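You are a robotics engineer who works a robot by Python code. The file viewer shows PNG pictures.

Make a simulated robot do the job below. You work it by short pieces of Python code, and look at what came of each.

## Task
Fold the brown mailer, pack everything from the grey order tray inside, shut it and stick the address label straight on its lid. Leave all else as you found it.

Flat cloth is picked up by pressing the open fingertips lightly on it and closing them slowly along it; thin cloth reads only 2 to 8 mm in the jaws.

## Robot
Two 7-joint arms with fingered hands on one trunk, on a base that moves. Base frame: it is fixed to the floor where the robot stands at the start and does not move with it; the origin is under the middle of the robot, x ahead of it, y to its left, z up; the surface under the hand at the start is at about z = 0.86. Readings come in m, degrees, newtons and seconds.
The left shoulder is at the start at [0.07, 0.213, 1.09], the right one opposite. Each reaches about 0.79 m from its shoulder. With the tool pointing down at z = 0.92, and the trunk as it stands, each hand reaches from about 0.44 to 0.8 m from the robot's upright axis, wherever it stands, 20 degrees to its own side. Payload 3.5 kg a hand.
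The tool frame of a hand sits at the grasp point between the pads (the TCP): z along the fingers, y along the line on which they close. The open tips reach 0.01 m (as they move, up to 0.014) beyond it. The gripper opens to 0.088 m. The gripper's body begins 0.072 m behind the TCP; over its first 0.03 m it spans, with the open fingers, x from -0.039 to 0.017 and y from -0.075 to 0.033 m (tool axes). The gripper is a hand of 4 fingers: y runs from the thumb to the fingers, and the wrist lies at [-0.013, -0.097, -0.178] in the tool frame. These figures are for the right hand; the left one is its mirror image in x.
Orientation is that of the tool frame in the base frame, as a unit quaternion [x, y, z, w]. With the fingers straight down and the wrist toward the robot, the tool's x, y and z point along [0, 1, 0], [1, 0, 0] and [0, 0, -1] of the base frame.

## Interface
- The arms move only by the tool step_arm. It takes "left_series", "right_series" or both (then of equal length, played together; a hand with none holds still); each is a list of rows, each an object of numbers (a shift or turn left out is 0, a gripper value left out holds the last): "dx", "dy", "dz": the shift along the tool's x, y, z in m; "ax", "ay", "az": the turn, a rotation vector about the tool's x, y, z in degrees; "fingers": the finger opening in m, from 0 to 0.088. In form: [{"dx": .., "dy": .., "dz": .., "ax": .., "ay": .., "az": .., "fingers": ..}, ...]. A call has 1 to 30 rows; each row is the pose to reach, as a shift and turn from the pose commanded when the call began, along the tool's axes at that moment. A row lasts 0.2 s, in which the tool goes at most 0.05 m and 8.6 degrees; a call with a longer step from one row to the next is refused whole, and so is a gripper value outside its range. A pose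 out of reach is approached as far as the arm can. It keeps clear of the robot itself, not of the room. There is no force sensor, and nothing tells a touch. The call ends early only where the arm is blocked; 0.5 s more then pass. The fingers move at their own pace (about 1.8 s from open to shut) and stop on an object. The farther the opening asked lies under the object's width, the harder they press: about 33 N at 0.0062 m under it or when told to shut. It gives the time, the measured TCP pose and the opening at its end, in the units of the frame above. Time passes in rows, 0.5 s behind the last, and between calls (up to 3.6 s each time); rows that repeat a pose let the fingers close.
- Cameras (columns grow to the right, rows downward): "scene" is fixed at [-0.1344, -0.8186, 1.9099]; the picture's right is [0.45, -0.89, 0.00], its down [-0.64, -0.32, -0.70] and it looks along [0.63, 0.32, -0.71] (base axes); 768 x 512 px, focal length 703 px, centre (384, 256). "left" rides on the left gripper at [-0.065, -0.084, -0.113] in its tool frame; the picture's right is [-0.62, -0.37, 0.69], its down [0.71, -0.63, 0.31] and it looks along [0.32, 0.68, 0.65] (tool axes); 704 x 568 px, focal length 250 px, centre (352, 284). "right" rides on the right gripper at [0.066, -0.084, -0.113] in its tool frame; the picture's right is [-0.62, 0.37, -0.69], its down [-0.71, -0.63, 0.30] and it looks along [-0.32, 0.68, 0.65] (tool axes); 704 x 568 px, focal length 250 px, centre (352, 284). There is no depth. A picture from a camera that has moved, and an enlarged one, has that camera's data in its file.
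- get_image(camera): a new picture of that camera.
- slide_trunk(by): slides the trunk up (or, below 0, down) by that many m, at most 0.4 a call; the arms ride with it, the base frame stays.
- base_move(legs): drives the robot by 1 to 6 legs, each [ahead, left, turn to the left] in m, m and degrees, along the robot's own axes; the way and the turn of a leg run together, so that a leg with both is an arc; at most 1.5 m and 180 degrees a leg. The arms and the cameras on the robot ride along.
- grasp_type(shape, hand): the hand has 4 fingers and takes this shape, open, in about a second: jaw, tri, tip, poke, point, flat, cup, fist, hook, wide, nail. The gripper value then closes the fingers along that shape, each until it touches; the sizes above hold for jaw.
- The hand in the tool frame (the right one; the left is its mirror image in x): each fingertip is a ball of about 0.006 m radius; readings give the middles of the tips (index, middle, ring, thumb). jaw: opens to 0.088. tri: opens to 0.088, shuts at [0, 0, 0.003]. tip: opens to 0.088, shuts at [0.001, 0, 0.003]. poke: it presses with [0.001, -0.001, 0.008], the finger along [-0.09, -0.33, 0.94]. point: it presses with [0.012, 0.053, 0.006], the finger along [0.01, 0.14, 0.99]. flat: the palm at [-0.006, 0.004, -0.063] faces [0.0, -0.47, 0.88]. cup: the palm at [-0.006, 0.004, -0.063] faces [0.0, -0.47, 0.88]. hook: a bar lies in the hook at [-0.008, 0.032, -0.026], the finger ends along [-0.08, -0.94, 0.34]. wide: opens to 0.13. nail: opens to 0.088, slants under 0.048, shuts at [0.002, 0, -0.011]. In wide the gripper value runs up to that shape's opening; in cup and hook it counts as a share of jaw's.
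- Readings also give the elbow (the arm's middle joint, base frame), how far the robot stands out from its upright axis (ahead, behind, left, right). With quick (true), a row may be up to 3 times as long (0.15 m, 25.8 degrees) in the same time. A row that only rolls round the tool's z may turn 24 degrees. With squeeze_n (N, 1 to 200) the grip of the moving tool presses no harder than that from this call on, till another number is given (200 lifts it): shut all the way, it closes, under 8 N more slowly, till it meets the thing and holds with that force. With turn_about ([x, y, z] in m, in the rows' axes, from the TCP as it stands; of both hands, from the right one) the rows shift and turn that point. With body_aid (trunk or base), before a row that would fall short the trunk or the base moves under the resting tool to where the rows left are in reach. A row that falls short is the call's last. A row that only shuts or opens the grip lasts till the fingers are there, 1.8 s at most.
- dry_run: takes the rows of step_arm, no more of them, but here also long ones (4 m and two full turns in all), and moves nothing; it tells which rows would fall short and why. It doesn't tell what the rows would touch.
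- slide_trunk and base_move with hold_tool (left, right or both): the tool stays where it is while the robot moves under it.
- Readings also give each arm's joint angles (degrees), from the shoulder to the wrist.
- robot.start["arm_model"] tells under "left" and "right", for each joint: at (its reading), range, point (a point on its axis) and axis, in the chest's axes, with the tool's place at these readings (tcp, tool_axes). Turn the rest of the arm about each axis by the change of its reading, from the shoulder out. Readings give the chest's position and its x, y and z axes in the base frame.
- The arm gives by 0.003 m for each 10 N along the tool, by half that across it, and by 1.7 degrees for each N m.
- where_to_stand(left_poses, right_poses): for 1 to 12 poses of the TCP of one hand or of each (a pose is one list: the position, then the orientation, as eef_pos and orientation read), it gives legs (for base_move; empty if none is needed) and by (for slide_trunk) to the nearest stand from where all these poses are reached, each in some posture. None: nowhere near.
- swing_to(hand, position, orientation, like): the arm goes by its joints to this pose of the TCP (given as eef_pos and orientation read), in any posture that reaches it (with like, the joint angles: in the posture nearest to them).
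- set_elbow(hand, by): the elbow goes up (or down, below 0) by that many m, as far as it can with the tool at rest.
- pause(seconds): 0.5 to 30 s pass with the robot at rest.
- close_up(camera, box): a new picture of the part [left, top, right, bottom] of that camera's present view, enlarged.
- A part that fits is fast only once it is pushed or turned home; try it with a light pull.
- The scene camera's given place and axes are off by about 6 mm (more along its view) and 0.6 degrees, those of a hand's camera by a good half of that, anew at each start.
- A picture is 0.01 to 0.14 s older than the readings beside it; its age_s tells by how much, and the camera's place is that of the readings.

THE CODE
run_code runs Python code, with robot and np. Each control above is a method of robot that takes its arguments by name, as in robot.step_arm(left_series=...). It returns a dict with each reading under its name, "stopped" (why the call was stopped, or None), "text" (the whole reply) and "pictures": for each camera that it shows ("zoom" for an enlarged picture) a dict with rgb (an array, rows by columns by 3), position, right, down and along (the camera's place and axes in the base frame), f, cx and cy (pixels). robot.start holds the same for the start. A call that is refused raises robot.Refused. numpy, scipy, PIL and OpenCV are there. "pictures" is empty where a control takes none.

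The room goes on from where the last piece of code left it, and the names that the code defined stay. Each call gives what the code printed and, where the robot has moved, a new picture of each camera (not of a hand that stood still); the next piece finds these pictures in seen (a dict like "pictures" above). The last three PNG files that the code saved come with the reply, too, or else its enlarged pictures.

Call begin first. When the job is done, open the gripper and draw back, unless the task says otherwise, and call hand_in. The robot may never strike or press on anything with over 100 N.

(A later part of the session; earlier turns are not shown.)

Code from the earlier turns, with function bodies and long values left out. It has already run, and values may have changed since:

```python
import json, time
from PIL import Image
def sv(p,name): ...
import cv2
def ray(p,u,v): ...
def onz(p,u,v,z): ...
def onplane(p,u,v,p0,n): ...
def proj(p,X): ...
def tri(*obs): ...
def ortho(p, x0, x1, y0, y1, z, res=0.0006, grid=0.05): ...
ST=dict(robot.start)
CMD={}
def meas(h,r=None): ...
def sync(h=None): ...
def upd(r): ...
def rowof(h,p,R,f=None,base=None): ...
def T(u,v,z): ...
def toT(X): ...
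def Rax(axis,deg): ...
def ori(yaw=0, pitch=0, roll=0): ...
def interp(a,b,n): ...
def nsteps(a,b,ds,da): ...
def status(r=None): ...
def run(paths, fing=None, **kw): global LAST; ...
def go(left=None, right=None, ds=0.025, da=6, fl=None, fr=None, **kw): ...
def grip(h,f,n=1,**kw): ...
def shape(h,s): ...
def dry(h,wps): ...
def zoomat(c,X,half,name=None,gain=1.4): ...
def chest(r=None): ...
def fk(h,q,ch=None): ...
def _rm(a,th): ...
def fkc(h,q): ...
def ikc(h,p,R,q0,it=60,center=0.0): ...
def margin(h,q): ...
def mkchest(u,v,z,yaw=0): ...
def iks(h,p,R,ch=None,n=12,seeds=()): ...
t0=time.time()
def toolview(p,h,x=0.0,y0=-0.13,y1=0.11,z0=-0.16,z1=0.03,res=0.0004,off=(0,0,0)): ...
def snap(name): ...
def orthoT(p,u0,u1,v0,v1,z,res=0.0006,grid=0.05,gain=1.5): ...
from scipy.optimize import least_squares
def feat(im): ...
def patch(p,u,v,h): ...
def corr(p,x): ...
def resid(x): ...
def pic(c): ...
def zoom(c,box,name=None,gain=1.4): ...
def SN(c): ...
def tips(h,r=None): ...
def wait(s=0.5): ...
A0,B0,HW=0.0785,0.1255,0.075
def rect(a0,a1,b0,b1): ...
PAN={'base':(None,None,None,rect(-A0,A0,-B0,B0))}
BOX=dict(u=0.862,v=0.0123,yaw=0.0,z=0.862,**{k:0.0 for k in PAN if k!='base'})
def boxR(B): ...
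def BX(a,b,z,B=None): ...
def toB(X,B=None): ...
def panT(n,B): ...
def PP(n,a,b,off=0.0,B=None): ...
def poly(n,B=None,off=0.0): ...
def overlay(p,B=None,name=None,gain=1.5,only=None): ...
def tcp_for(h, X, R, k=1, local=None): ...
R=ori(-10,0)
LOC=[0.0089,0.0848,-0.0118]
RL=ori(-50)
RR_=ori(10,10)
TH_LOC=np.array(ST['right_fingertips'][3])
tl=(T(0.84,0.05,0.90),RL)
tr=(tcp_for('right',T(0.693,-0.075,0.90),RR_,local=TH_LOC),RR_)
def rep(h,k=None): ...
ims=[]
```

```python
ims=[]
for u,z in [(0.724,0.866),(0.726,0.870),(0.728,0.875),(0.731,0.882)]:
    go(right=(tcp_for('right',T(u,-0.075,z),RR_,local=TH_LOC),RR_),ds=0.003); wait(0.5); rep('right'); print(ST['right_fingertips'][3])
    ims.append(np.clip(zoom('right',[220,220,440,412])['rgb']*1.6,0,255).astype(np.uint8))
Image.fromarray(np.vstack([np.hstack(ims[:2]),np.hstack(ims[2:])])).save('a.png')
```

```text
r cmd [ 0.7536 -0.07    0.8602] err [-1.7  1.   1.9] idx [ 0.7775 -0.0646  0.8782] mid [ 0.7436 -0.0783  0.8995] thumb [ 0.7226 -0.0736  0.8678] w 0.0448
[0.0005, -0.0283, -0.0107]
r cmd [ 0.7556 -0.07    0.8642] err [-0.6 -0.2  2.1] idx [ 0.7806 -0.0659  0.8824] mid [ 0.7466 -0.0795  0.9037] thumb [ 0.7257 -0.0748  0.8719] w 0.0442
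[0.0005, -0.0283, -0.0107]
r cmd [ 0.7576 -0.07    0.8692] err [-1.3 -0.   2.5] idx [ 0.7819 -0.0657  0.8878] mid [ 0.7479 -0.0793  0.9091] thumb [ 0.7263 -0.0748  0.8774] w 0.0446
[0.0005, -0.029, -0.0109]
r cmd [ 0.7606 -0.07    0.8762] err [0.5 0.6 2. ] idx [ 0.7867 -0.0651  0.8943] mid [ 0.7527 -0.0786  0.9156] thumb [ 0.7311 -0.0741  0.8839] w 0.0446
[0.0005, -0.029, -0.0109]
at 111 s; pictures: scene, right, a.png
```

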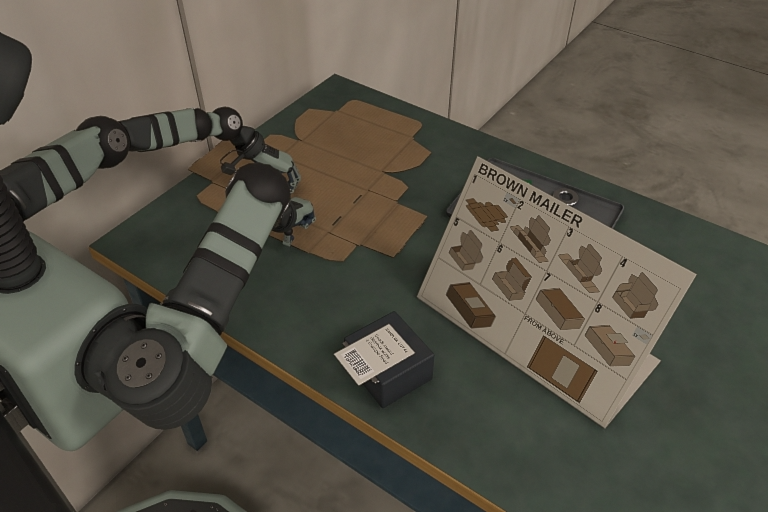

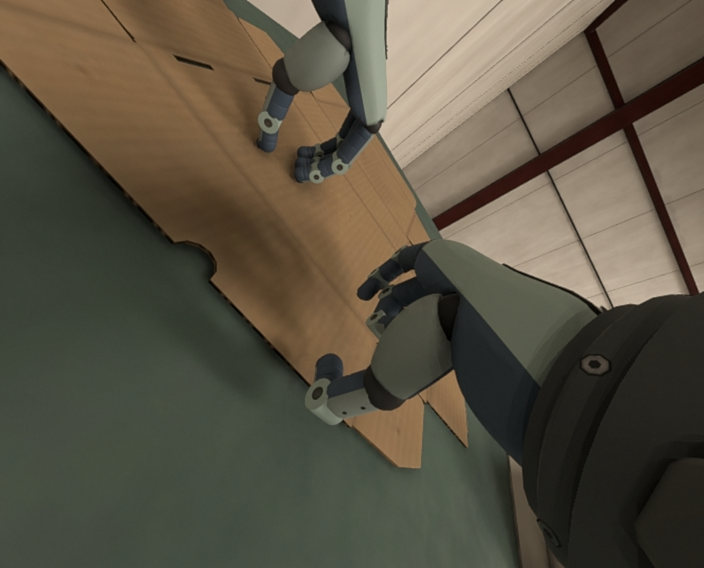

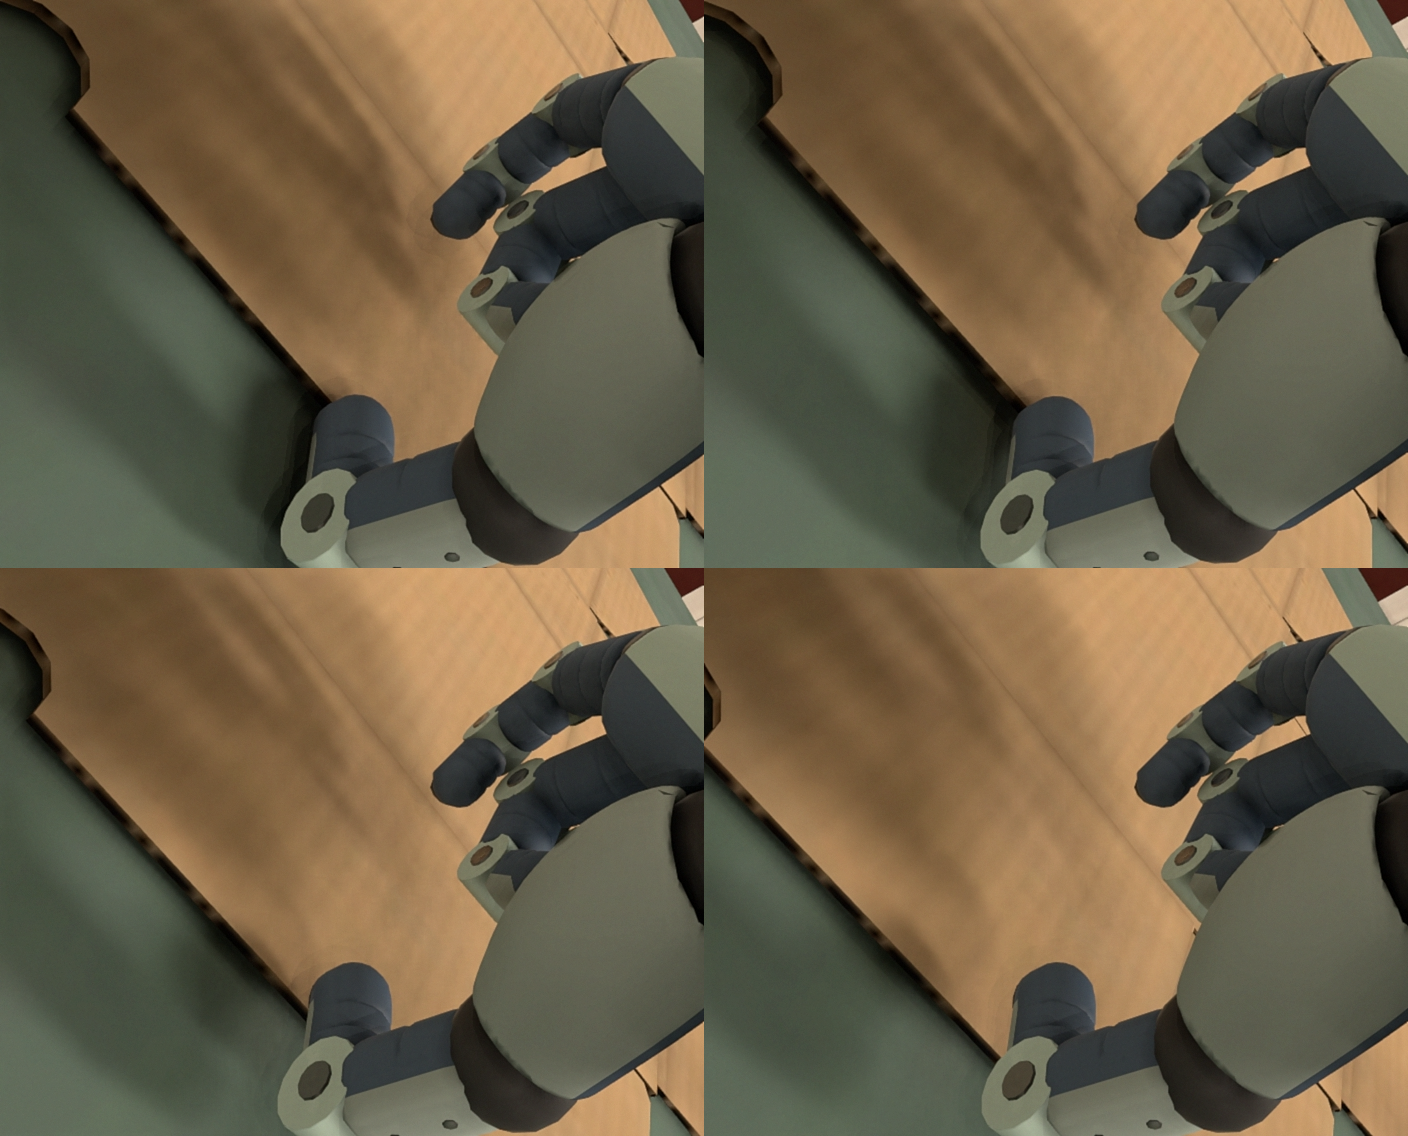

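```python
go(left=(T(0.78,0.10,0.98),ori(-40)),right=(T(0.70,-0.17,0.98),ori(25))); wait(); status()
from matplotlib.path import Path as MPath
def brown(rgb):
    f=rgb.astype(np.float32)+1; return (f[...,0]/f[...,1]>1.2)&(f[...,1]/f[...,2]>1.2)&(f[...,0]>25)
def edge_samples(names=None,step=0.008):
    out=[]
    for n in (names or PAN):
        if n.startswith('sp'): continue
        pts=np.array(PAN[n][3])
        for i in range(len(pts)):
            a,b=pts[i],pts[(i+1)%len(pts)]; L=np.linalg.norm(b-a)
            if L<0.012: continue
            k=max(1,int(L/step))
            for s in (np.arange(k)+0.5)/k: out.append((n,a+(b-a)*s,(b-a)/L))
    return out
def world(samples,B,off=0.0):
    Ts={n:panT(n,B) for n in set(s[0] for s in samples)}
    X=np.array([Ts[n][0]@[p[0],p[1],off]+Ts[n][1] for n,p,d in samples]); D=np.array([Ts[n][0]@[d[0],d[1],0] for n,p,d in samples])
    return X,D
def visible(X,cam,B):
    o=np.array(cam['position']); vis=np.ones(len(X),bool)
    for n in PAN:
        R,t=panT(n,B); ol=R.T@(o-t); Xl=(X-t)@R
        den=Xl[:,2]-ol[2]; den[np.abs(den)<1e-9]=1e-9
        s=-ol[2]/den; hit=ol+(Xl-ol)*s[:,None]
        vis&=~((s>0)&(s<1)&(np.abs(Xl[:,2])>0.004)&MPath(PAN[n][3]).contains_points(hit[:,:2]))
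    return vis
def fit(pics,free,B=None,rad=(0.012,0.006,0.003),names=None,verbose=True):
    B=dict(B or BOX); sm=edge_samples(names); sc_={k:(0.001 if k in 'uvz' else 0.5) for k in free}
    pre=[(p,cv2.GaussianBlur(p['rgb'].astype(np.float32),(0,0),1.0)) for p in pics]
    for rd in rad:
        X,D=world(sm,B,-0.001); M=[]
        for p,im in pre:
            dep=(X-p['position'])@p['along']; ok=(dep>0.03)&visible(X,p,B)
            uv=proj(p,X); tv=proj(p,X+D*0.001)-uv; tv/=np.linalg.norm(tv,axis=1)[:,None]+1e-9; nv=np.c_[-tv[:,1],tv[:,0]]
            H,W=im.shape[:2]; ok&=(uv[:,0]>5)&(uv[:,0]<W-5)&(uv[:,1]>5)&(uv[:,1]<H-5)
            idx=np.where(ok)[0]
            if not len(idx): continue
            pxm=p['f']/dep[idx]; s=np.linspace(-1,1,41)[None]*np.maximum(rd*pxm,2.5)[:,None]
            def samp(o): 
                g=(uv[idx,None]+nv[idx,None]*(s+o)[...,None]-0.5).astype(np.float32); return cv2.remap(im,g[...,0],g[...,1],cv2.INTER_LINEAR,borderMode=cv2.BORDER_REPLICATE)
            a,b=samp(-1.0),samp(1.0); a2,b2=samp(-3.0),samp(3.0)
            g=np.abs(np.log(a+8)-np.log(b+8)).sum(-1)*(brown(a2)|brown(b2))*(1-0.4*np.linspace(-1,1,41)[None]**2)
            k=g.argmax(1); good=g.max(1)>0.25
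            tgt=uv[idx]+nv[idx]*s[np.arange(len(idx)),k][:,None]
            M.append((p,idx[good],tgt[good],nv[idx][good],pxm[good]))
        def f(x):
            Bx=dict(B)
            for k,v in zip(free,x): Bx[k]=B[k]+v*sc_[k]
            Xx,_=world(sm,Bx,-0.001)
            return np.concatenate([((proj(p,Xx[i])-t)*nv).sum(1)/px*1000 for p,i,t,nv,px in M]+[x*0.03])
        s_=least_squares(f,np.zeros(len(free)),loss='cauchy',f_scale=max(1.0,rd*200),diff_step=None,max_nfev=15)
        for k,v in zip(free,s_.x): B[k]+=v*sc_[k]
    if verbose: print({k:round(B[k],4 if k in 'uvz' else 1) for k in free},'n',len(s_.fun),'med mm %.2f'%np.median(np.abs(s_.fun)))
    return B
def views(half=150):
    return [zoomat('scene',BX(0.05,0,0.05),half),pic('left'),pic('right')]
def show(ps,B=None,name='a.png',ov=True,gain=1.5):
    ims=[overlay(p,B,gain=gain) if ov else np.clip(p['rgb']*gain,0,255).astype(np.uint8) for p in ps]
    H=max(i.shape[0] for i in ims); ims=[np.pad(i,((0,H-i.shape[0]),(0,0),(0,0))) for i in ims]
    Image.fromarray(np.hstack(ims)).save(name)
ps=views(); BOX['yaw']=7; BOX['u']+=0.005
t0=time.time(); BOX=fit(ps,['u','v','yaw'],rad=(0.02,0.01,0.005,0.003)); print(time.time()-t0)
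show(ps)
```

```text
L T [0.7801 0.1014 0.9835] err [0.1 1.3 3.5] deg 0.2 w 0.0214 q [124.7, 23.4, 13.4, 78.1, -6.9, -24.7, -52.8] elb [0.47 0.2  1.32]
R T [ 0.6972 -0.1685  0.9817] err [-2.8  1.4  1.7] deg 0.3 w 0.0446 q [131.2, 10.2, 33.9, 105.1, 20.0, 5.5, -23.5] elb [ 0.46 -0.37  1.36]
Traceback (most recent call last):
  File "code25", line 3, in <module>
    from matplotlib.path import Path as MPath
ModuleNotFoundError: No module named 'matplotlib'
at 114 s; pictures: scene, right, left
```

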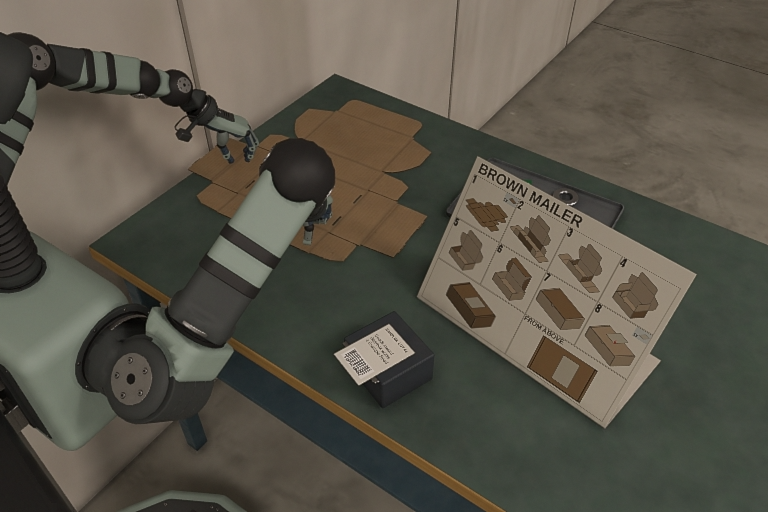

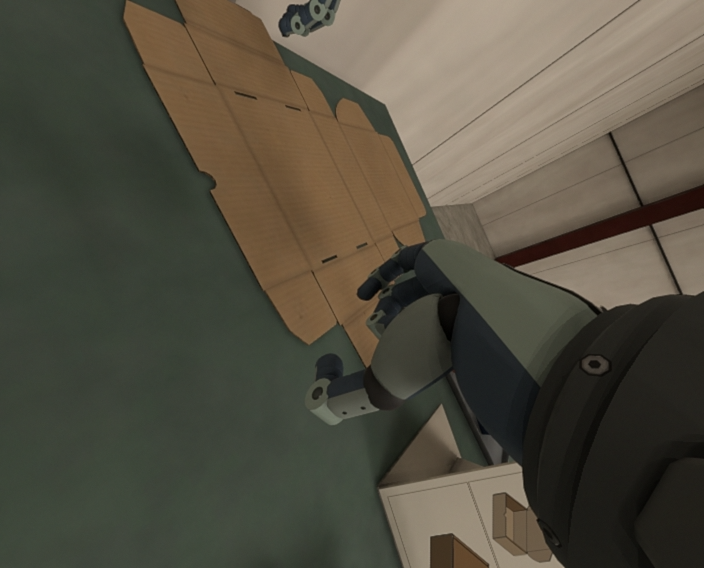

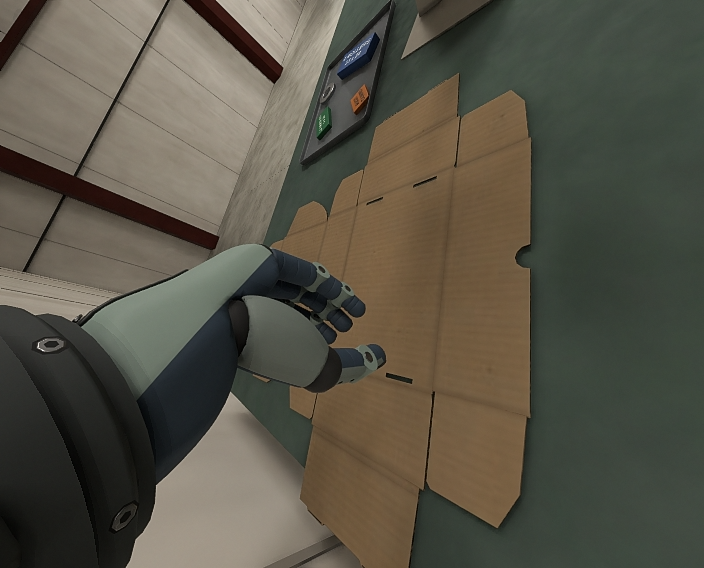

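```python
def inpoly(pl,pts):
    pl=np.array(pl); x,y=pts[:,0],pts[:,1]; ins=np.zeros(len(pts),bool)
    for i in range(len(pl)):
        (x0,y0),(x1,y1)=pl[i],pl[(i+1)%len(pl)]
        if y0!=y1: ins^=((y0>y)!=(y1>y))&(x<(x1-x0)*(y-y0)/(y1-y0)+x0)
    return ins
def brown(rgb):
    f=rgb.astype(np.float32)+1; return (f[...,0]/f[...,1]>1.2)&(f[...,1]/f[...,2]>1.2)&(f[...,0]>25)
def edge_samples(names=None,step=0.008):
    out=[]
    for n in (names or PAN):
        if n.startswith('sp'): continue
        pts=np.array(PAN[n][3])
        for i in range(len(pts)):
            a,b=pts[i],pts[(i+1)%len(pts)]; L=np.linalg.norm(b-a)
            if L<0.012: continue
            k=max(1,int(L/step))
            for s in (np.arange(k)+0.5)/k: out.append((n,a+(b-a)*s,(b-a)/L))
    return out
def world(samples,B,off=0.0):
    Ts={n:panT(n,B) for n in set(s[0] for s in samples)}
    Rm=np.array([Ts[s[0]][0] for s in samples]); t=np.array([Ts[s[0]][1] for s in samples])
    p=np.array([[s[1][0],s[1][1],off] for s in samples]); d=np.array([[s[2][0],s[2][1],0] for s in samples])
    return np.einsum('nij,nj->ni',Rm,p)+t,np.einsum('nij,nj->ni',Rm,d)
def visible(X,cam,B):
    o=np.array(cam['position']); vis=np.ones(len(X),bool)
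    for n in PAN:
        R,t=panT(n,B); ol=R.T@(o-t); Xl=(X-t)@R
        den=Xl[:,2]-ol[2]; den[np.abs(den)<1e-9]=1e-9
        s=-ol[2]/den; hit=ol+(Xl-ol)*s[:,None]
        vis&=~((s>0)&(s<1)&(np.abs(Xl[:,2])>0.004)&inpoly(PAN[n][3],hit[:,:2]))
    return vis
def fit(pics,free,B=None,rad=(0.012,0.006,0.003),names=None,verbose=True):
    B=dict(B or BOX); sm=edge_samples(names); sc_={k:(0.001 if k in ('u','v','z') else 0.5) for k in free}
    pre=[(p,cv2.GaussianBlur(p['rgb'].astype(np.float32),(0,0),1.0)) for p in pics]
    for rd in rad:
        X,D=world(sm,B,-0.001); M=[]
        for p,im in pre:
            dep=(X-p['position'])@p['along']; ok=(dep>0.03)&visible(X,p,B)
            uv=proj(p,X); tv=proj(p,X+D*0.001)-uv; tv/=np.linalg.norm(tv,axis=1)[:,None]+1e-9; nv=np.c_[-tv[:,1],tv[:,0]]
            H,W=im.shape[:2]; ok&=(uv[:,0]>5)&(uv[:,0]<W-5)&(uv[:,1]>5)&(uv[:,1]<H-5)
            idx=np.where(ok)[0]
            if not len(idx): continue
            pxm=p['f']/dep[idx]; s=np.linspace(-1,1,41)[None]*np.maximum(rd*pxm,2.5)[:,None]
            def samp(o): 
                g=(uv[idx,None]+nv[idx,None]*(s+o)[...,None]-0.5).astype(np.float32); return cv2.remap(im,g[...,0],g[...,1],cv2.INTER_LINEAR,borderMode=cv2.BORDER_REPLICATE)
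            a,b=samp(-1.0),samp(1.0); a2,b2=samp(-3.0),samp(3.0)
            g=np.abs(np.log(a+8)-np.log(b+8)).sum(-1)*(brown(a2)|brown(b2))*(1-0.4*np.linspace(-1,1,41)[None]**2)
            k=g.argmax(1); good=g.max(1)>0.25
            tgt=uv[idx]+nv[idx]*s[np.arange(len(idx)),k][:,None]
            M.append((p,idx[good],tgt[good],nv[idx][good],pxm[good]))
        def f(x):
            Bx=dict(B)
            for k,v in zip(free,x): Bx[k]=B[k]+v*sc_[k]
            Xx,_=world(sm,Bx,-0.001)
            return np.concatenate([((proj(p,Xx[i])-t)*nv).sum(1)/px*1000 for p,i,t,nv,px in M]+[x*0.03])
        s_=least_squares(f,np.zeros(len(free)),loss='cauchy',f_scale=max(1.0,rd*200),max_nfev=15)
        for k,v in zip(free,s_.x): B[k]+=v*sc_[k]
    if verbose: print({k:round(float(B[k]),4 if k in ('u','v','z') else 1) for k in free},'n',len(s_.fun),'med mm %.2f'%np.median(np.abs(s_.fun)))
    return B
def views(half=150):
    return [zoomat('scene',BX(0.05,0,0.05),half),pic('left'),pic('right')]
def show(ps,B=None,name='a.png',ov=True,gain=1.5):
    ims=[overlay(p,B,gain=gain) if ov else np.clip(p['rgb']*gain,0,255).astype(np.uint8) for p in ps]
    H=max(i.shape[0] for i in ims); ims=[np.pad(i,((0,H-i.shape[0]),(0,0),(0,0))) for i in ims]
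    Image.fromarray(np.hstack(ims)).save(name)
ps=views(); BOX['yaw']=7; BOX['u']+=0.005
t0=time.time(); BOX=fit(ps,['u','v','yaw'],rad=(0.02,0.01,0.005,0.003)); print(time.time()-t0)
show(ps)
```

```text
{'u': 0.8741, 'v': 0.0172, 'yaw': 4.5} n 907 med mm 0.63
0.990062952041626
at 114 s; pictures: none, as the robot has not moved
```

View /workdir/runs/start0/a.png

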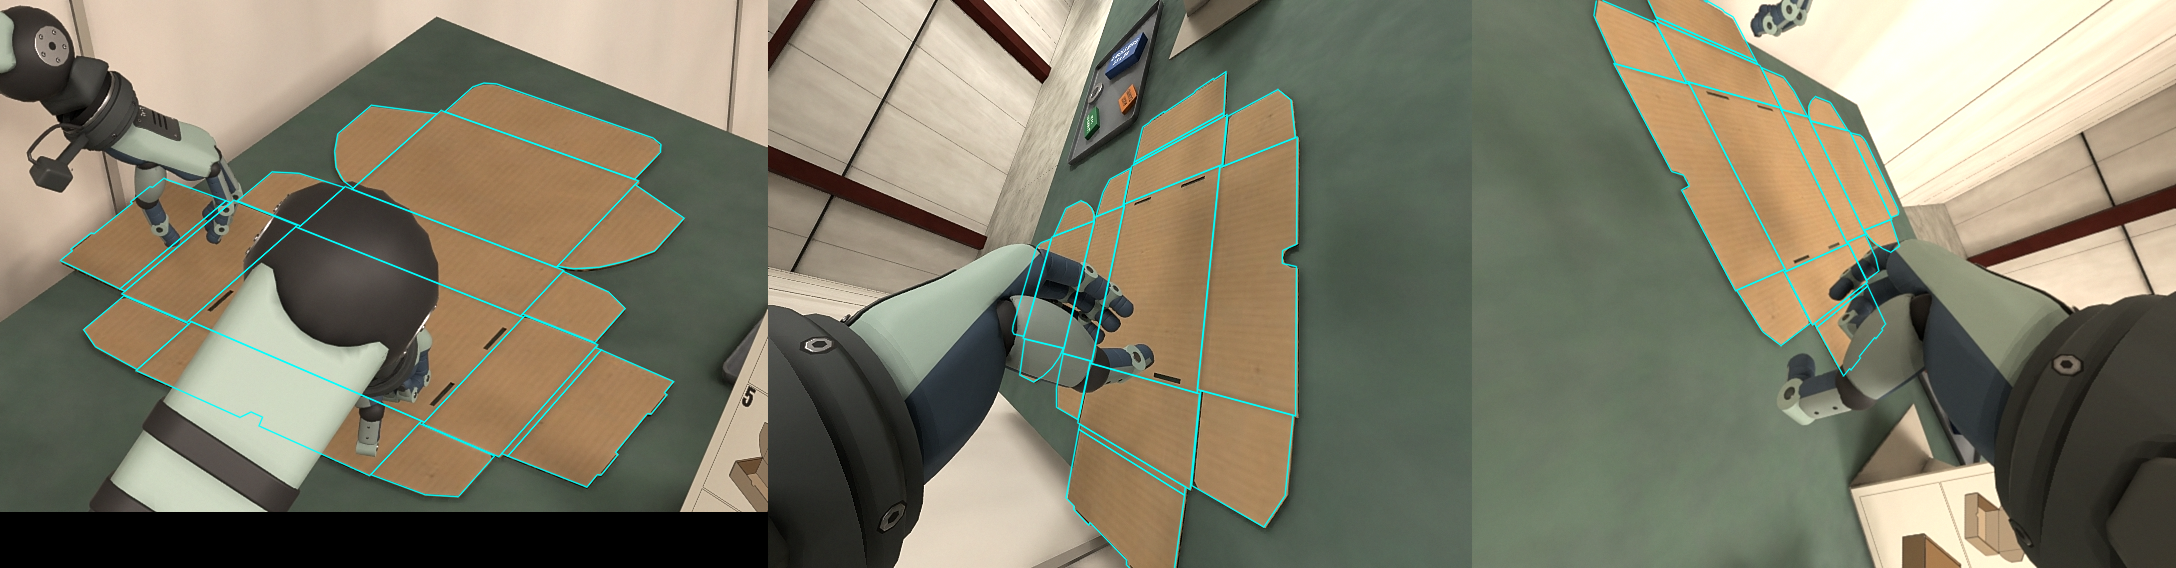

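```python
def show(ps,B=None,name='a.png',ov=True,gain=1.5):
    ims=[overlay(p,B,gain=gain) if ov else np.clip(p['rgb']*gain,0,255).astype(np.uint8) for p in ps]
    tile(ims,name)
def tile(ims,name='a.png',cols=2):
    H=max(i.shape[0] for i in ims);W=max(i.shape[1] for i in ims)
    ims=[np.pad(i,((0,H-i.shape[0]),(0,W-i.shape[1]),(0,0))) for i in ims]
    while len(ims)>cols and len(ims)%cols: ims.append(np.zeros_like(ims[0]))
    im=np.vstack([np.hstack(ims[i:i+cols]) for i in range(0,len(ims),cols)])
    s=min(1,1540/im.shape[1],1400/im.shape[0])
    if s<1: im=cv2.resize(im,None,fx=s,fy=s,interpolation=cv2.INTER_AREA)
    Image.fromarray(im).save(name)
def g8(p,gain=1.6): return np.clip(p['rgb']*float(gain),0,255).astype(np.uint8)
def true_up(*hs):
    # in free air: take the reading as the commanded pose and go to the wanted pose once more
    wait(0.5); tg={h:CMD[h] for h in hs}
    for h in hs: sync(h)
    go(**tg); wait(0.5)
def bori(yaw=0,pitch=0,roll=0): return ori(yaw+BOX['yaw'],pitch,roll)
r=upd(robot.base_move(legs=[[0.06,0,0]])); sync(); print(r['robot x, y, heading'],r['stopped'])
RL=bori(-70); RR_=bori(5,10)
tl=(BX(0.03,-0.01,0.025),RL); tr=(tcp_for('right',BX(-0.1535-0.014,-0.035,0.022),RR_,local=TH_LOC),RR_)
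print(dry('left',[tl]),dry('right',[tr]))
go(left=tl,right=tr,fl=0.06); true_up('left','right'); status(); print(tips('left'))
for dz in [0.010,0.006,0.003]:
    go(left=(BX(0.03,-0.01,dz),RL),ds=0.005); wait(); rep('left')
go(right=(tcp_for('right',BX(-0.1535-0.014,-0.035,0.002),RR_,local=TH_LOC),RR_),ds=0.005); wait(); rep('right')
```

```text
[0.1922, -0.1507, -8.7] None
left hand would fall short: row 1 (row 1: the arm is stretched; short by 0.014 m and 2.0 degrees; the last pose is in reach with the trunk moved by -0.1 m; with body_aid the robot looks for a place from which the rows are in reach) every row is in reach
!! None ['left hand out of reach, approached as far as the arm can: row 8 (row 8: the arm is stretched; short by 0.015 m and 3.0 degrees)']
Traceback (most recent call last):
  File "code27", line 24, in <module>
    go(left=tl,right=tr,fl=0.06); true_up('left','right'); status(); print(tips('left'))
    ~~^^^^^^^^^^^^^^^^^^^^^^^^^^
  File "code8", line 48, in go
    return run(paths,fing={'left':fl,'right':fr},**kw)
  File "code8", line 32, in run
    raise RuntimeError('stopped')
RuntimeError: stopped
at 119 s; pictures: scene, right, left
```

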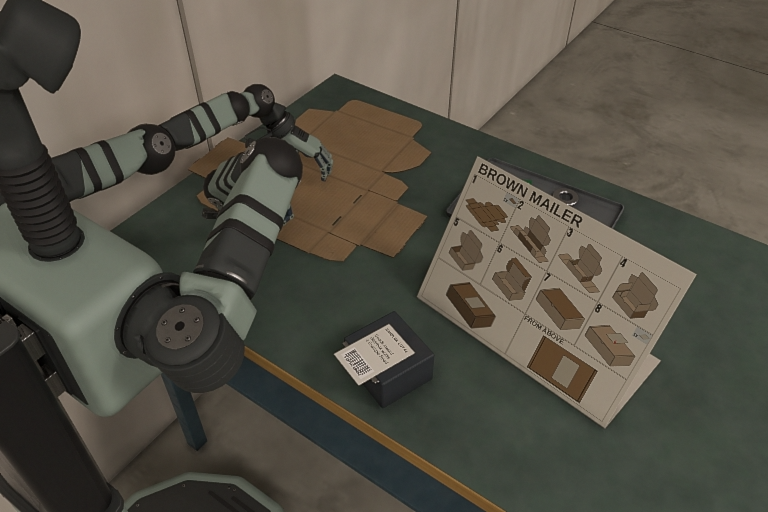

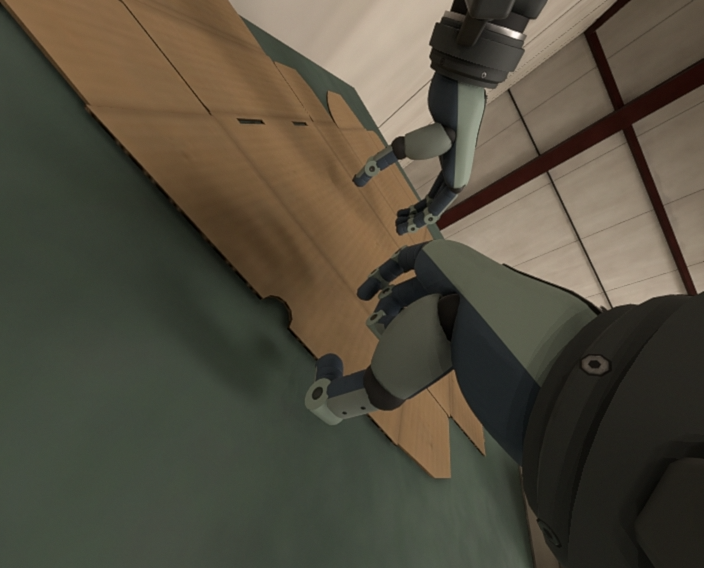

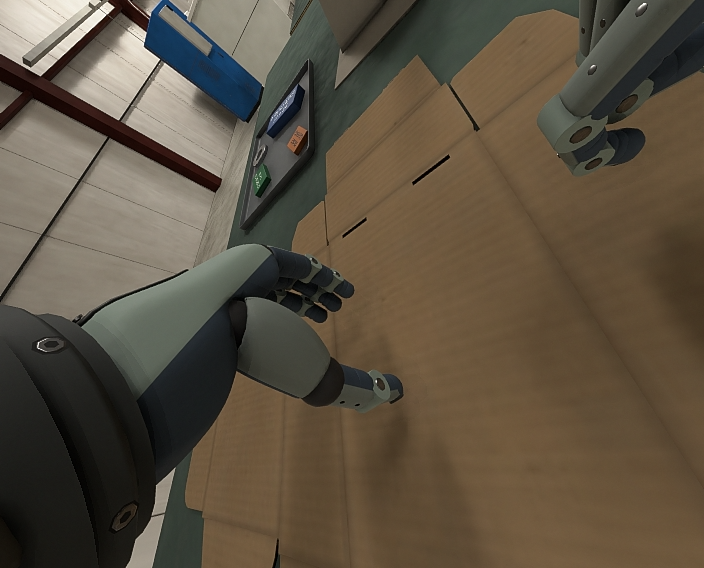

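```python
_run=run
def run(paths,fing=None,check=True,**kw):
    n=len(next(iter(paths.values())))
    if check:
        idx=sorted(set(np.linspace(0,n-1,min(n,30)).round().astype(int)))
        t=robot.dry_run(**{h+'_series':[rowof(h,pl[i][0],pl[i][1]) for i in idx] for h,pl in paths.items()})['text']
        if 'short' in t: raise RuntimeError('DRY: '+' | '.join(l for l in t.split('\n') if 'short' in l))
    return _run(paths,fing,**kw)
r=upd(robot.slide_trunk(by=-0.07,hold_tool='both')); sync(); status()
RL=bori(-65)
tl=(BX(0.015,-0.005,0.025),RL)
go(left=tl,right=tr,fl=0.06); true_up('left','right'); status(); print(tips('left'))
for dz in [0.010,0.006,0.003]:
    go(left=(BX(0.015,-0.005,dz),RL),ds=0.005); wait(); rep('left')
go(right=(tcp_for('right',BX(-0.1535-0.014,-0.035,0.002),RR_,local=TH_LOC),RR_),ds=0.005); wait(); rep('right')
```

```text
L T [0.8995 0.019  0.8978] err [0. 0. 0.] deg 0.0 w 0.061 q [84.8, 5.0, 25.6, 1.1, -29.2, -68.6, -44.7] elb [0.57 0.11 1.07]
R T [ 0.7416 -0.0251  0.8787] err [0. 0. 0.] deg 0.0 w 0.0446 q [116.1, -13.2, 54.1, 91.4, 52.3, 22.6, 6.1] elb [ 0.54 -0.24  1.23]
L T [0.889  0.0133 0.8861] err [-0.5 -0.2 -2. ] deg 0.2 w 0.061 q [85.1, 6.6, 10.6, 3.1, -50.0, -57.3, -21.1] elb [0.57 0.12 1.06]
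R T [ 0.7398 -0.0245  0.8771] err [ 0.2  1.5 -2.2] deg 0.4 w 0.0446 q [116.1, -13.1, 54.3, 91.9, 52.5, 22.6, 6.6] elb [ 0.54 -0.25  1.23]
[[ 0.9026 -0.0211  0.8828]
 [ 0.915  -0.0132  0.8833]
 [ 0.9272 -0.0066  0.8855]
 [ 0.8712  0.0448  0.8829]]
l cmd [0.8894 0.0134 0.873 ] err [-0.7 -1.9 -0.4] idx [ 0.9022 -0.0229  0.8693] mid [ 0.9146 -0.0149  0.8698] thumb [0.8709 0.043  0.8694] w 0.061
l cmd [0.8894 0.0134 0.869 ] err [-1.4 -1.4  4.4] idx [ 0.9016 -0.0223  0.8702] mid [ 0.914  -0.0144  0.8708] thumb [0.8692 0.0441 0.8713] w 0.0596
l cmd [0.8894 0.0134 0.866 ] err [ 0.4 -2.4  6.5] idx [ 0.9034 -0.0233  0.8694] mid [ 0.9158 -0.0154  0.8701] thumb [0.8716 0.0432 0.8697] w 0.0598
r cmd [ 0.7395 -0.026   0.8592] err [0.2 0.8 1.2] idx [ 0.7654 -0.0213  0.8764] mid [ 0.7314 -0.0346  0.8978] thumb [ 0.7096 -0.0306  0.8674] w 0.0447
at 130 s; pictures: scene, right, left
```

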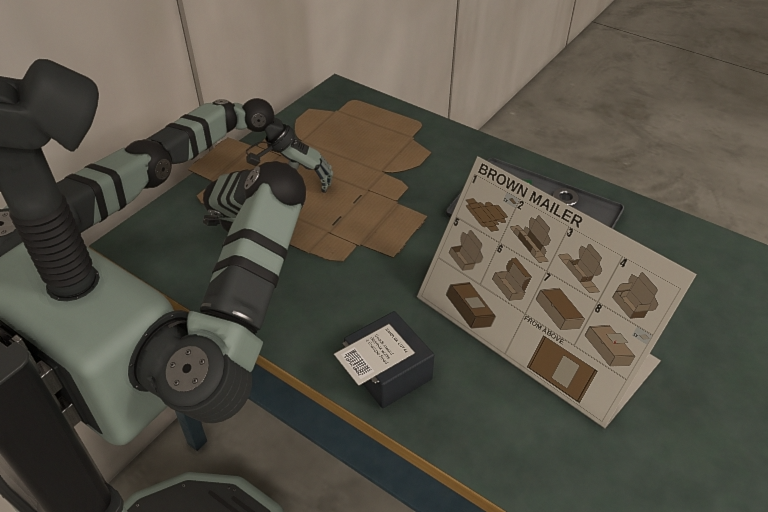

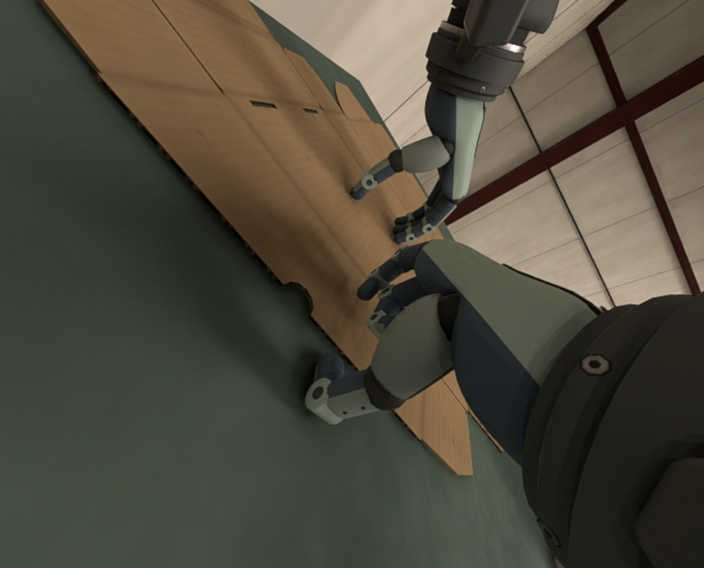

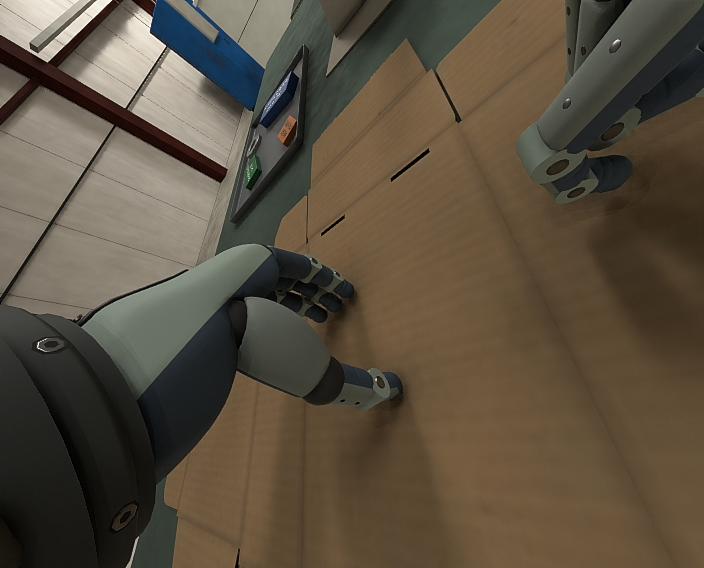

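```python
ims=[]
for a,dz in [(-0.158,0.002),(-0.154,0.002),(-0.153,0.008),(-0.152,0.014),(-0.150,0.02),(-0.147,0.026)]:
    go(right=(tcp_for('right',BX(a,-0.035,dz),RR_,local=TH_LOC),RR_),ds=0.003); wait(0.5); print(a,dz,toB(T(*tips('right')[3])),ST['right_fingertips'][3],(toT(meas('right')[0]-CMD['right'][0])*1000).round(1))
    ims.append(g8(zoom('right',[220,220,440,412])))
tile(ims,'a.png',3)
```

```text
-0.158 0.002 [-0.1603 -0.0324  0.0037] [0.0009, -0.0297, -0.0111] [-1.3  1.9  1.6]
-0.154 0.002 [-0.1563 -0.0337  0.0038] [-0.0001, -0.0287, -0.0119] [-2.2  1.5  0.6]
-0.153 0.008 [-0.1565 -0.0318  0.0057] [0.0006, -0.0307, -0.0111] [-1.6  3.  -2.2]
-0.152 0.014 [-0.1516 -0.0328  0.0114] [0.0002, -0.0276, -0.011] [-0.8  2.1 -3. ]
-0.15 0.02 [-0.1505 -0.0323  0.0161] [0.0007, -0.0295, -0.0105] [ 0.2  2.4 -3.5]
-0.147 0.026 [-0.1494 -0.0332  0.0237] [0.0, -0.0285, -0.0122] [-2.5  1.9 -3.7]
at 139 s; pictures: scene, right, a.png
```

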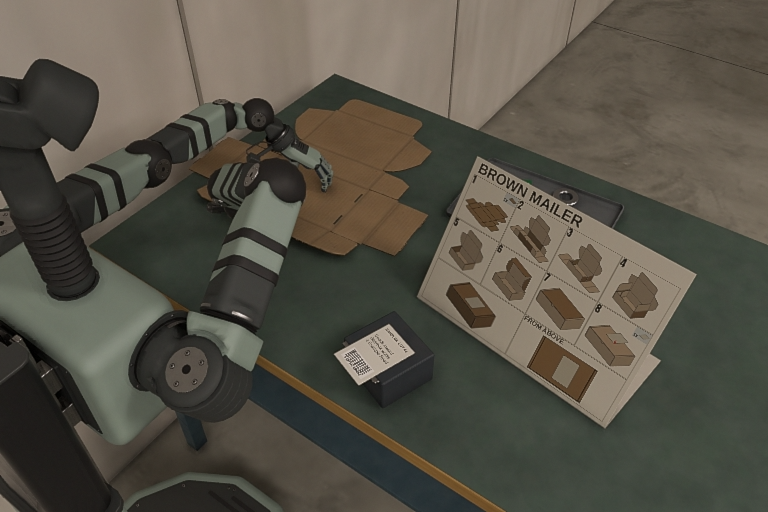

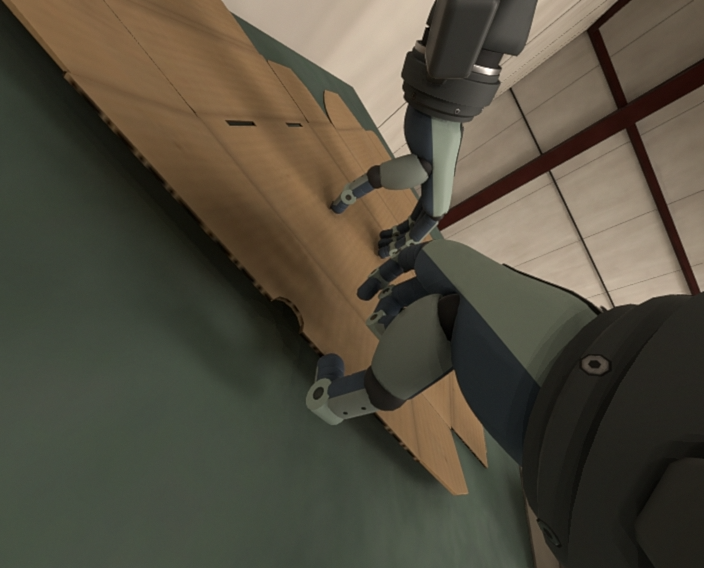

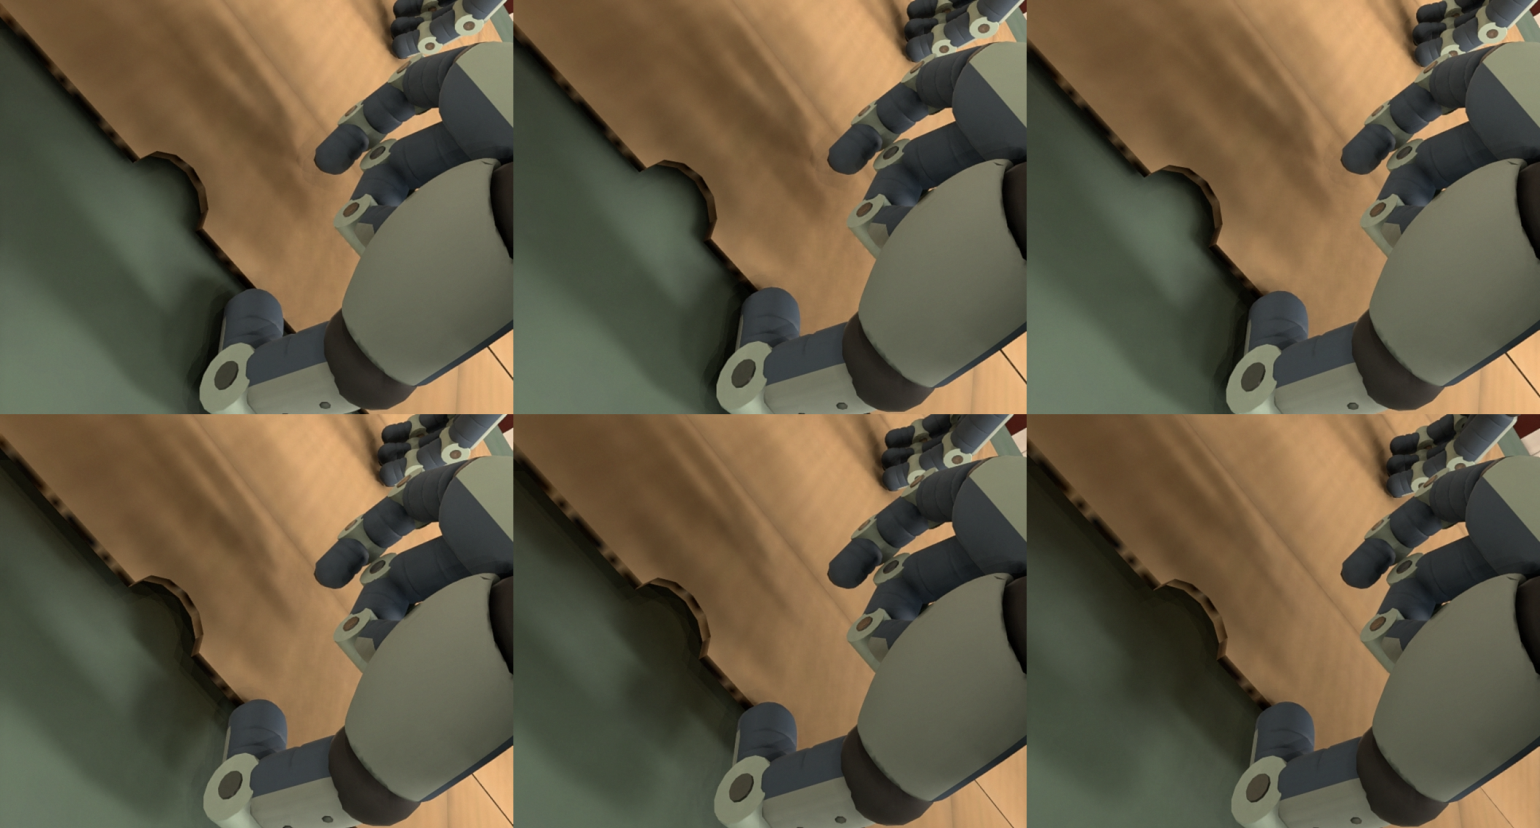

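```python
def W(**k): B=dict(BOX); B.update(k); return B
def edgept(th,b): return PP('F',-0.1535,b,-0.0013,W(F=th))+boxR(BOX).apply([-0.001,0,0.0075])
for th in [15,20,30]: print(th,toB(edgept(th,-0.035)))
wp=[(tcp_for('right',edgept(th,-0.035),RR_,local=TH_LOC),RR_) for th in range(20,56,5)]
go(right=wp,ds=0.004); wait(); print(toB(T(*tips('right')[3])))
ps=views(110); BOX['F']=55; BOX=fit(ps,['u','v','yaw','F']); show(ps)
```

```text
15 [-0.1519 -0.035   0.0256]
20 [-0.15   -0.035   0.0319]
30 [-0.1445 -0.035   0.0437]
[-0.1227 -0.0336  0.0646]
{'u': 0.8783, 'v': 0.017, 'yaw': 4.9, 'F': 53.9} n 773 med mm 0.84
at 143 s; pictures: scene, right, a.png
```

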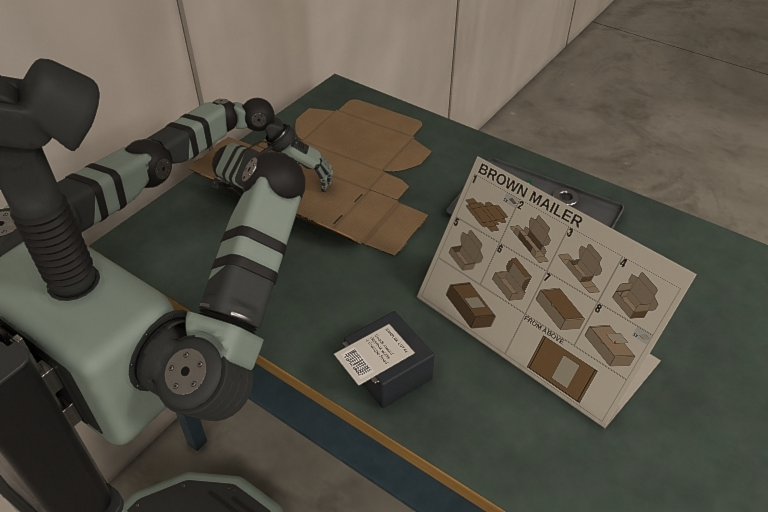

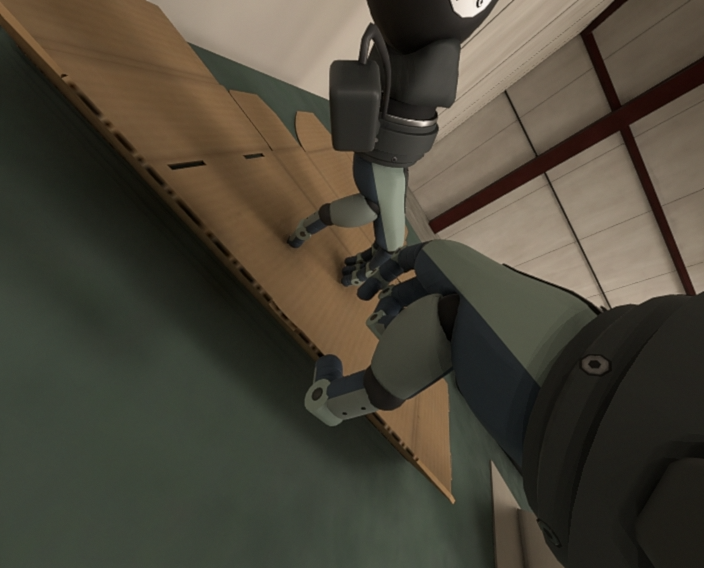

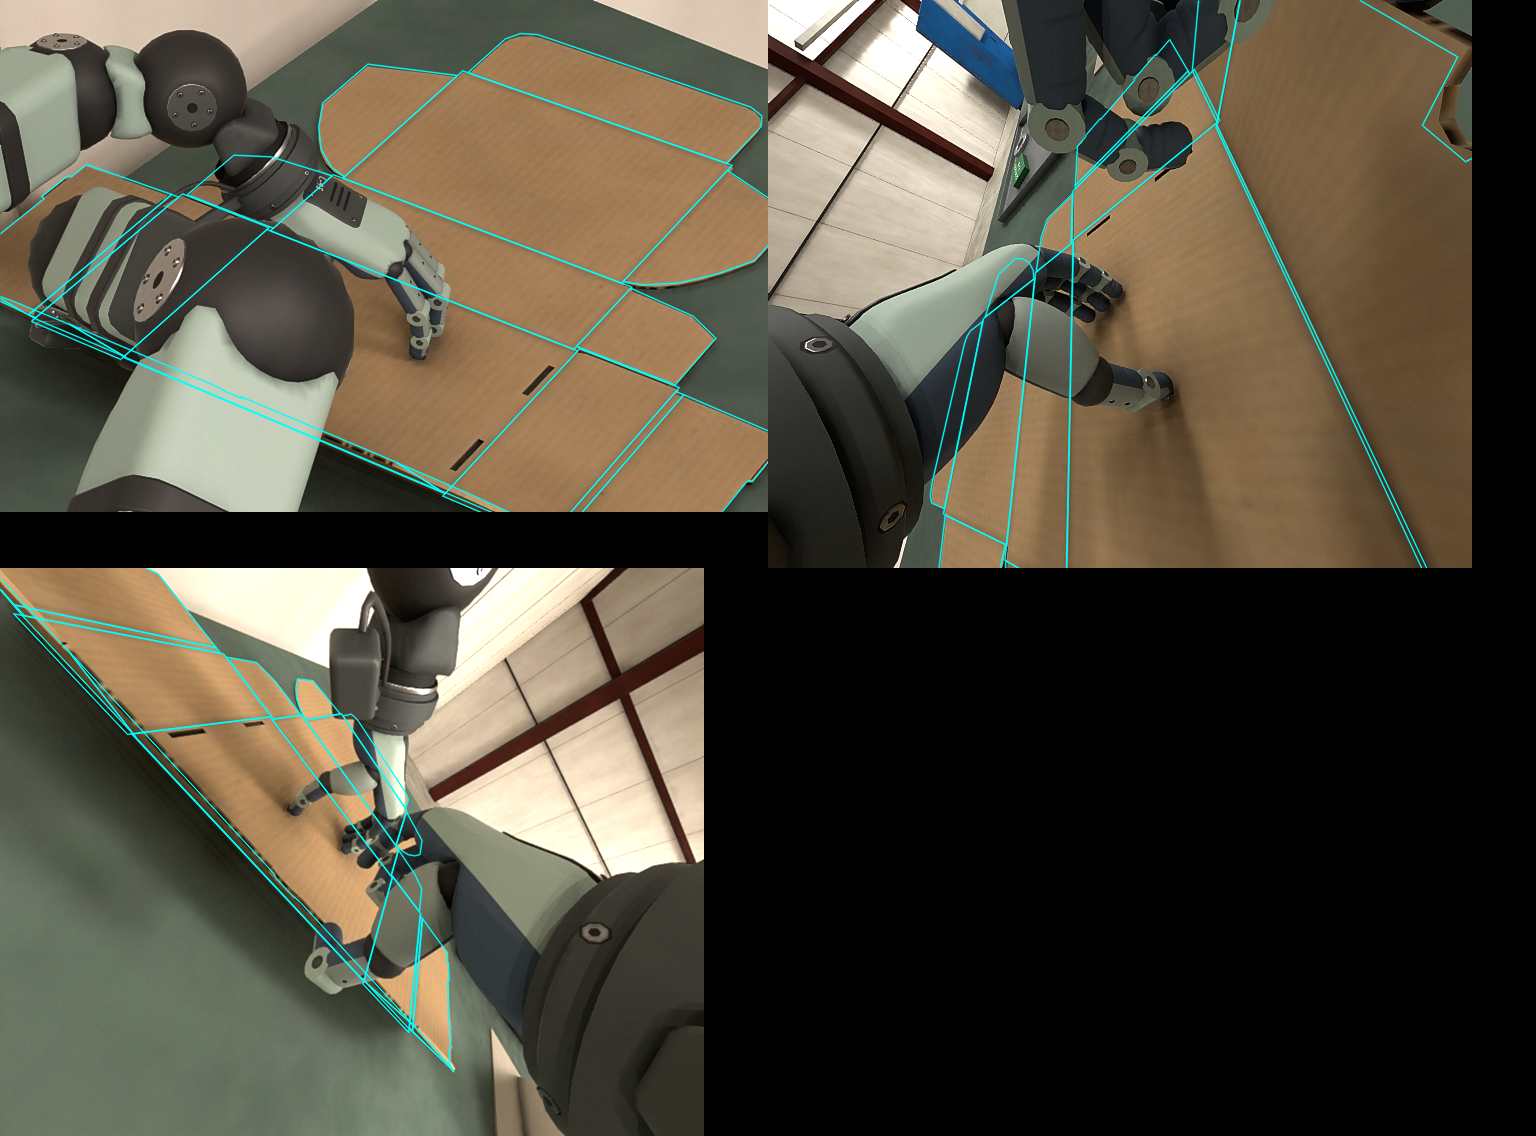

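```python
def Fpt(th,r,b,d=0.0095): return PP('F',-A0-r,b,-d,W(F=th))
wp=[Fpt(54,0.072,-0.035),Fpt(54,0.063,-0.04),Fpt(56,0.063,-0.085)]+[Fpt(th,0.063,-0.09) for th in range(60,96,5)]
RR2=bori(20,10)
go(right=[(tcp_for('right',p,RR_ if i<2 else RR2,local=TH_LOC),RR_ if i<2 else RR2) for i,p in enumerate(wp)],ds=0.006); wait(); print(toB(T(*tips('right')[3]))); status()
ps=views(130); BOX['F']=95; BOX=fit(ps,['u','v','yaw','F']); show(ps)
go(right=[(tcp_for('right',Fpt(th,0.063,-0.09),RR2,local=TH_LOC),RR2) for th in range(90,24,-5)],ds=0.006); wait(1)
ps=views(130); show(ps,name='b.png',ov=False)
```

```text
[-0.0813 -0.0887  0.0625]
L T [0.8887 0.0102 0.8733] err [-0.8 -3.3  7.2] deg 0.4 w 0.0589 q [88.7, 6.8, 4.8, 12.9, -48.6, -48.9, -23.6] elb [0.58 0.13 1.08]
R T [ 0.8314 -0.0658  0.9183] err [-1.1  1.2 -1.2] deg 0.2 w 0.0445 q [117.2, -0.6, 45.8, 80.3, 26.3, 7.7, -26.7] elb [ 0.56 -0.31  1.24]
{'u': 0.8848, 'v': 0.0195, 'yaw': 5.8, 'F': 82.3} n 520 med mm 1.49
at 152 s; pictures: scene, right, left, a.png, b.png
```

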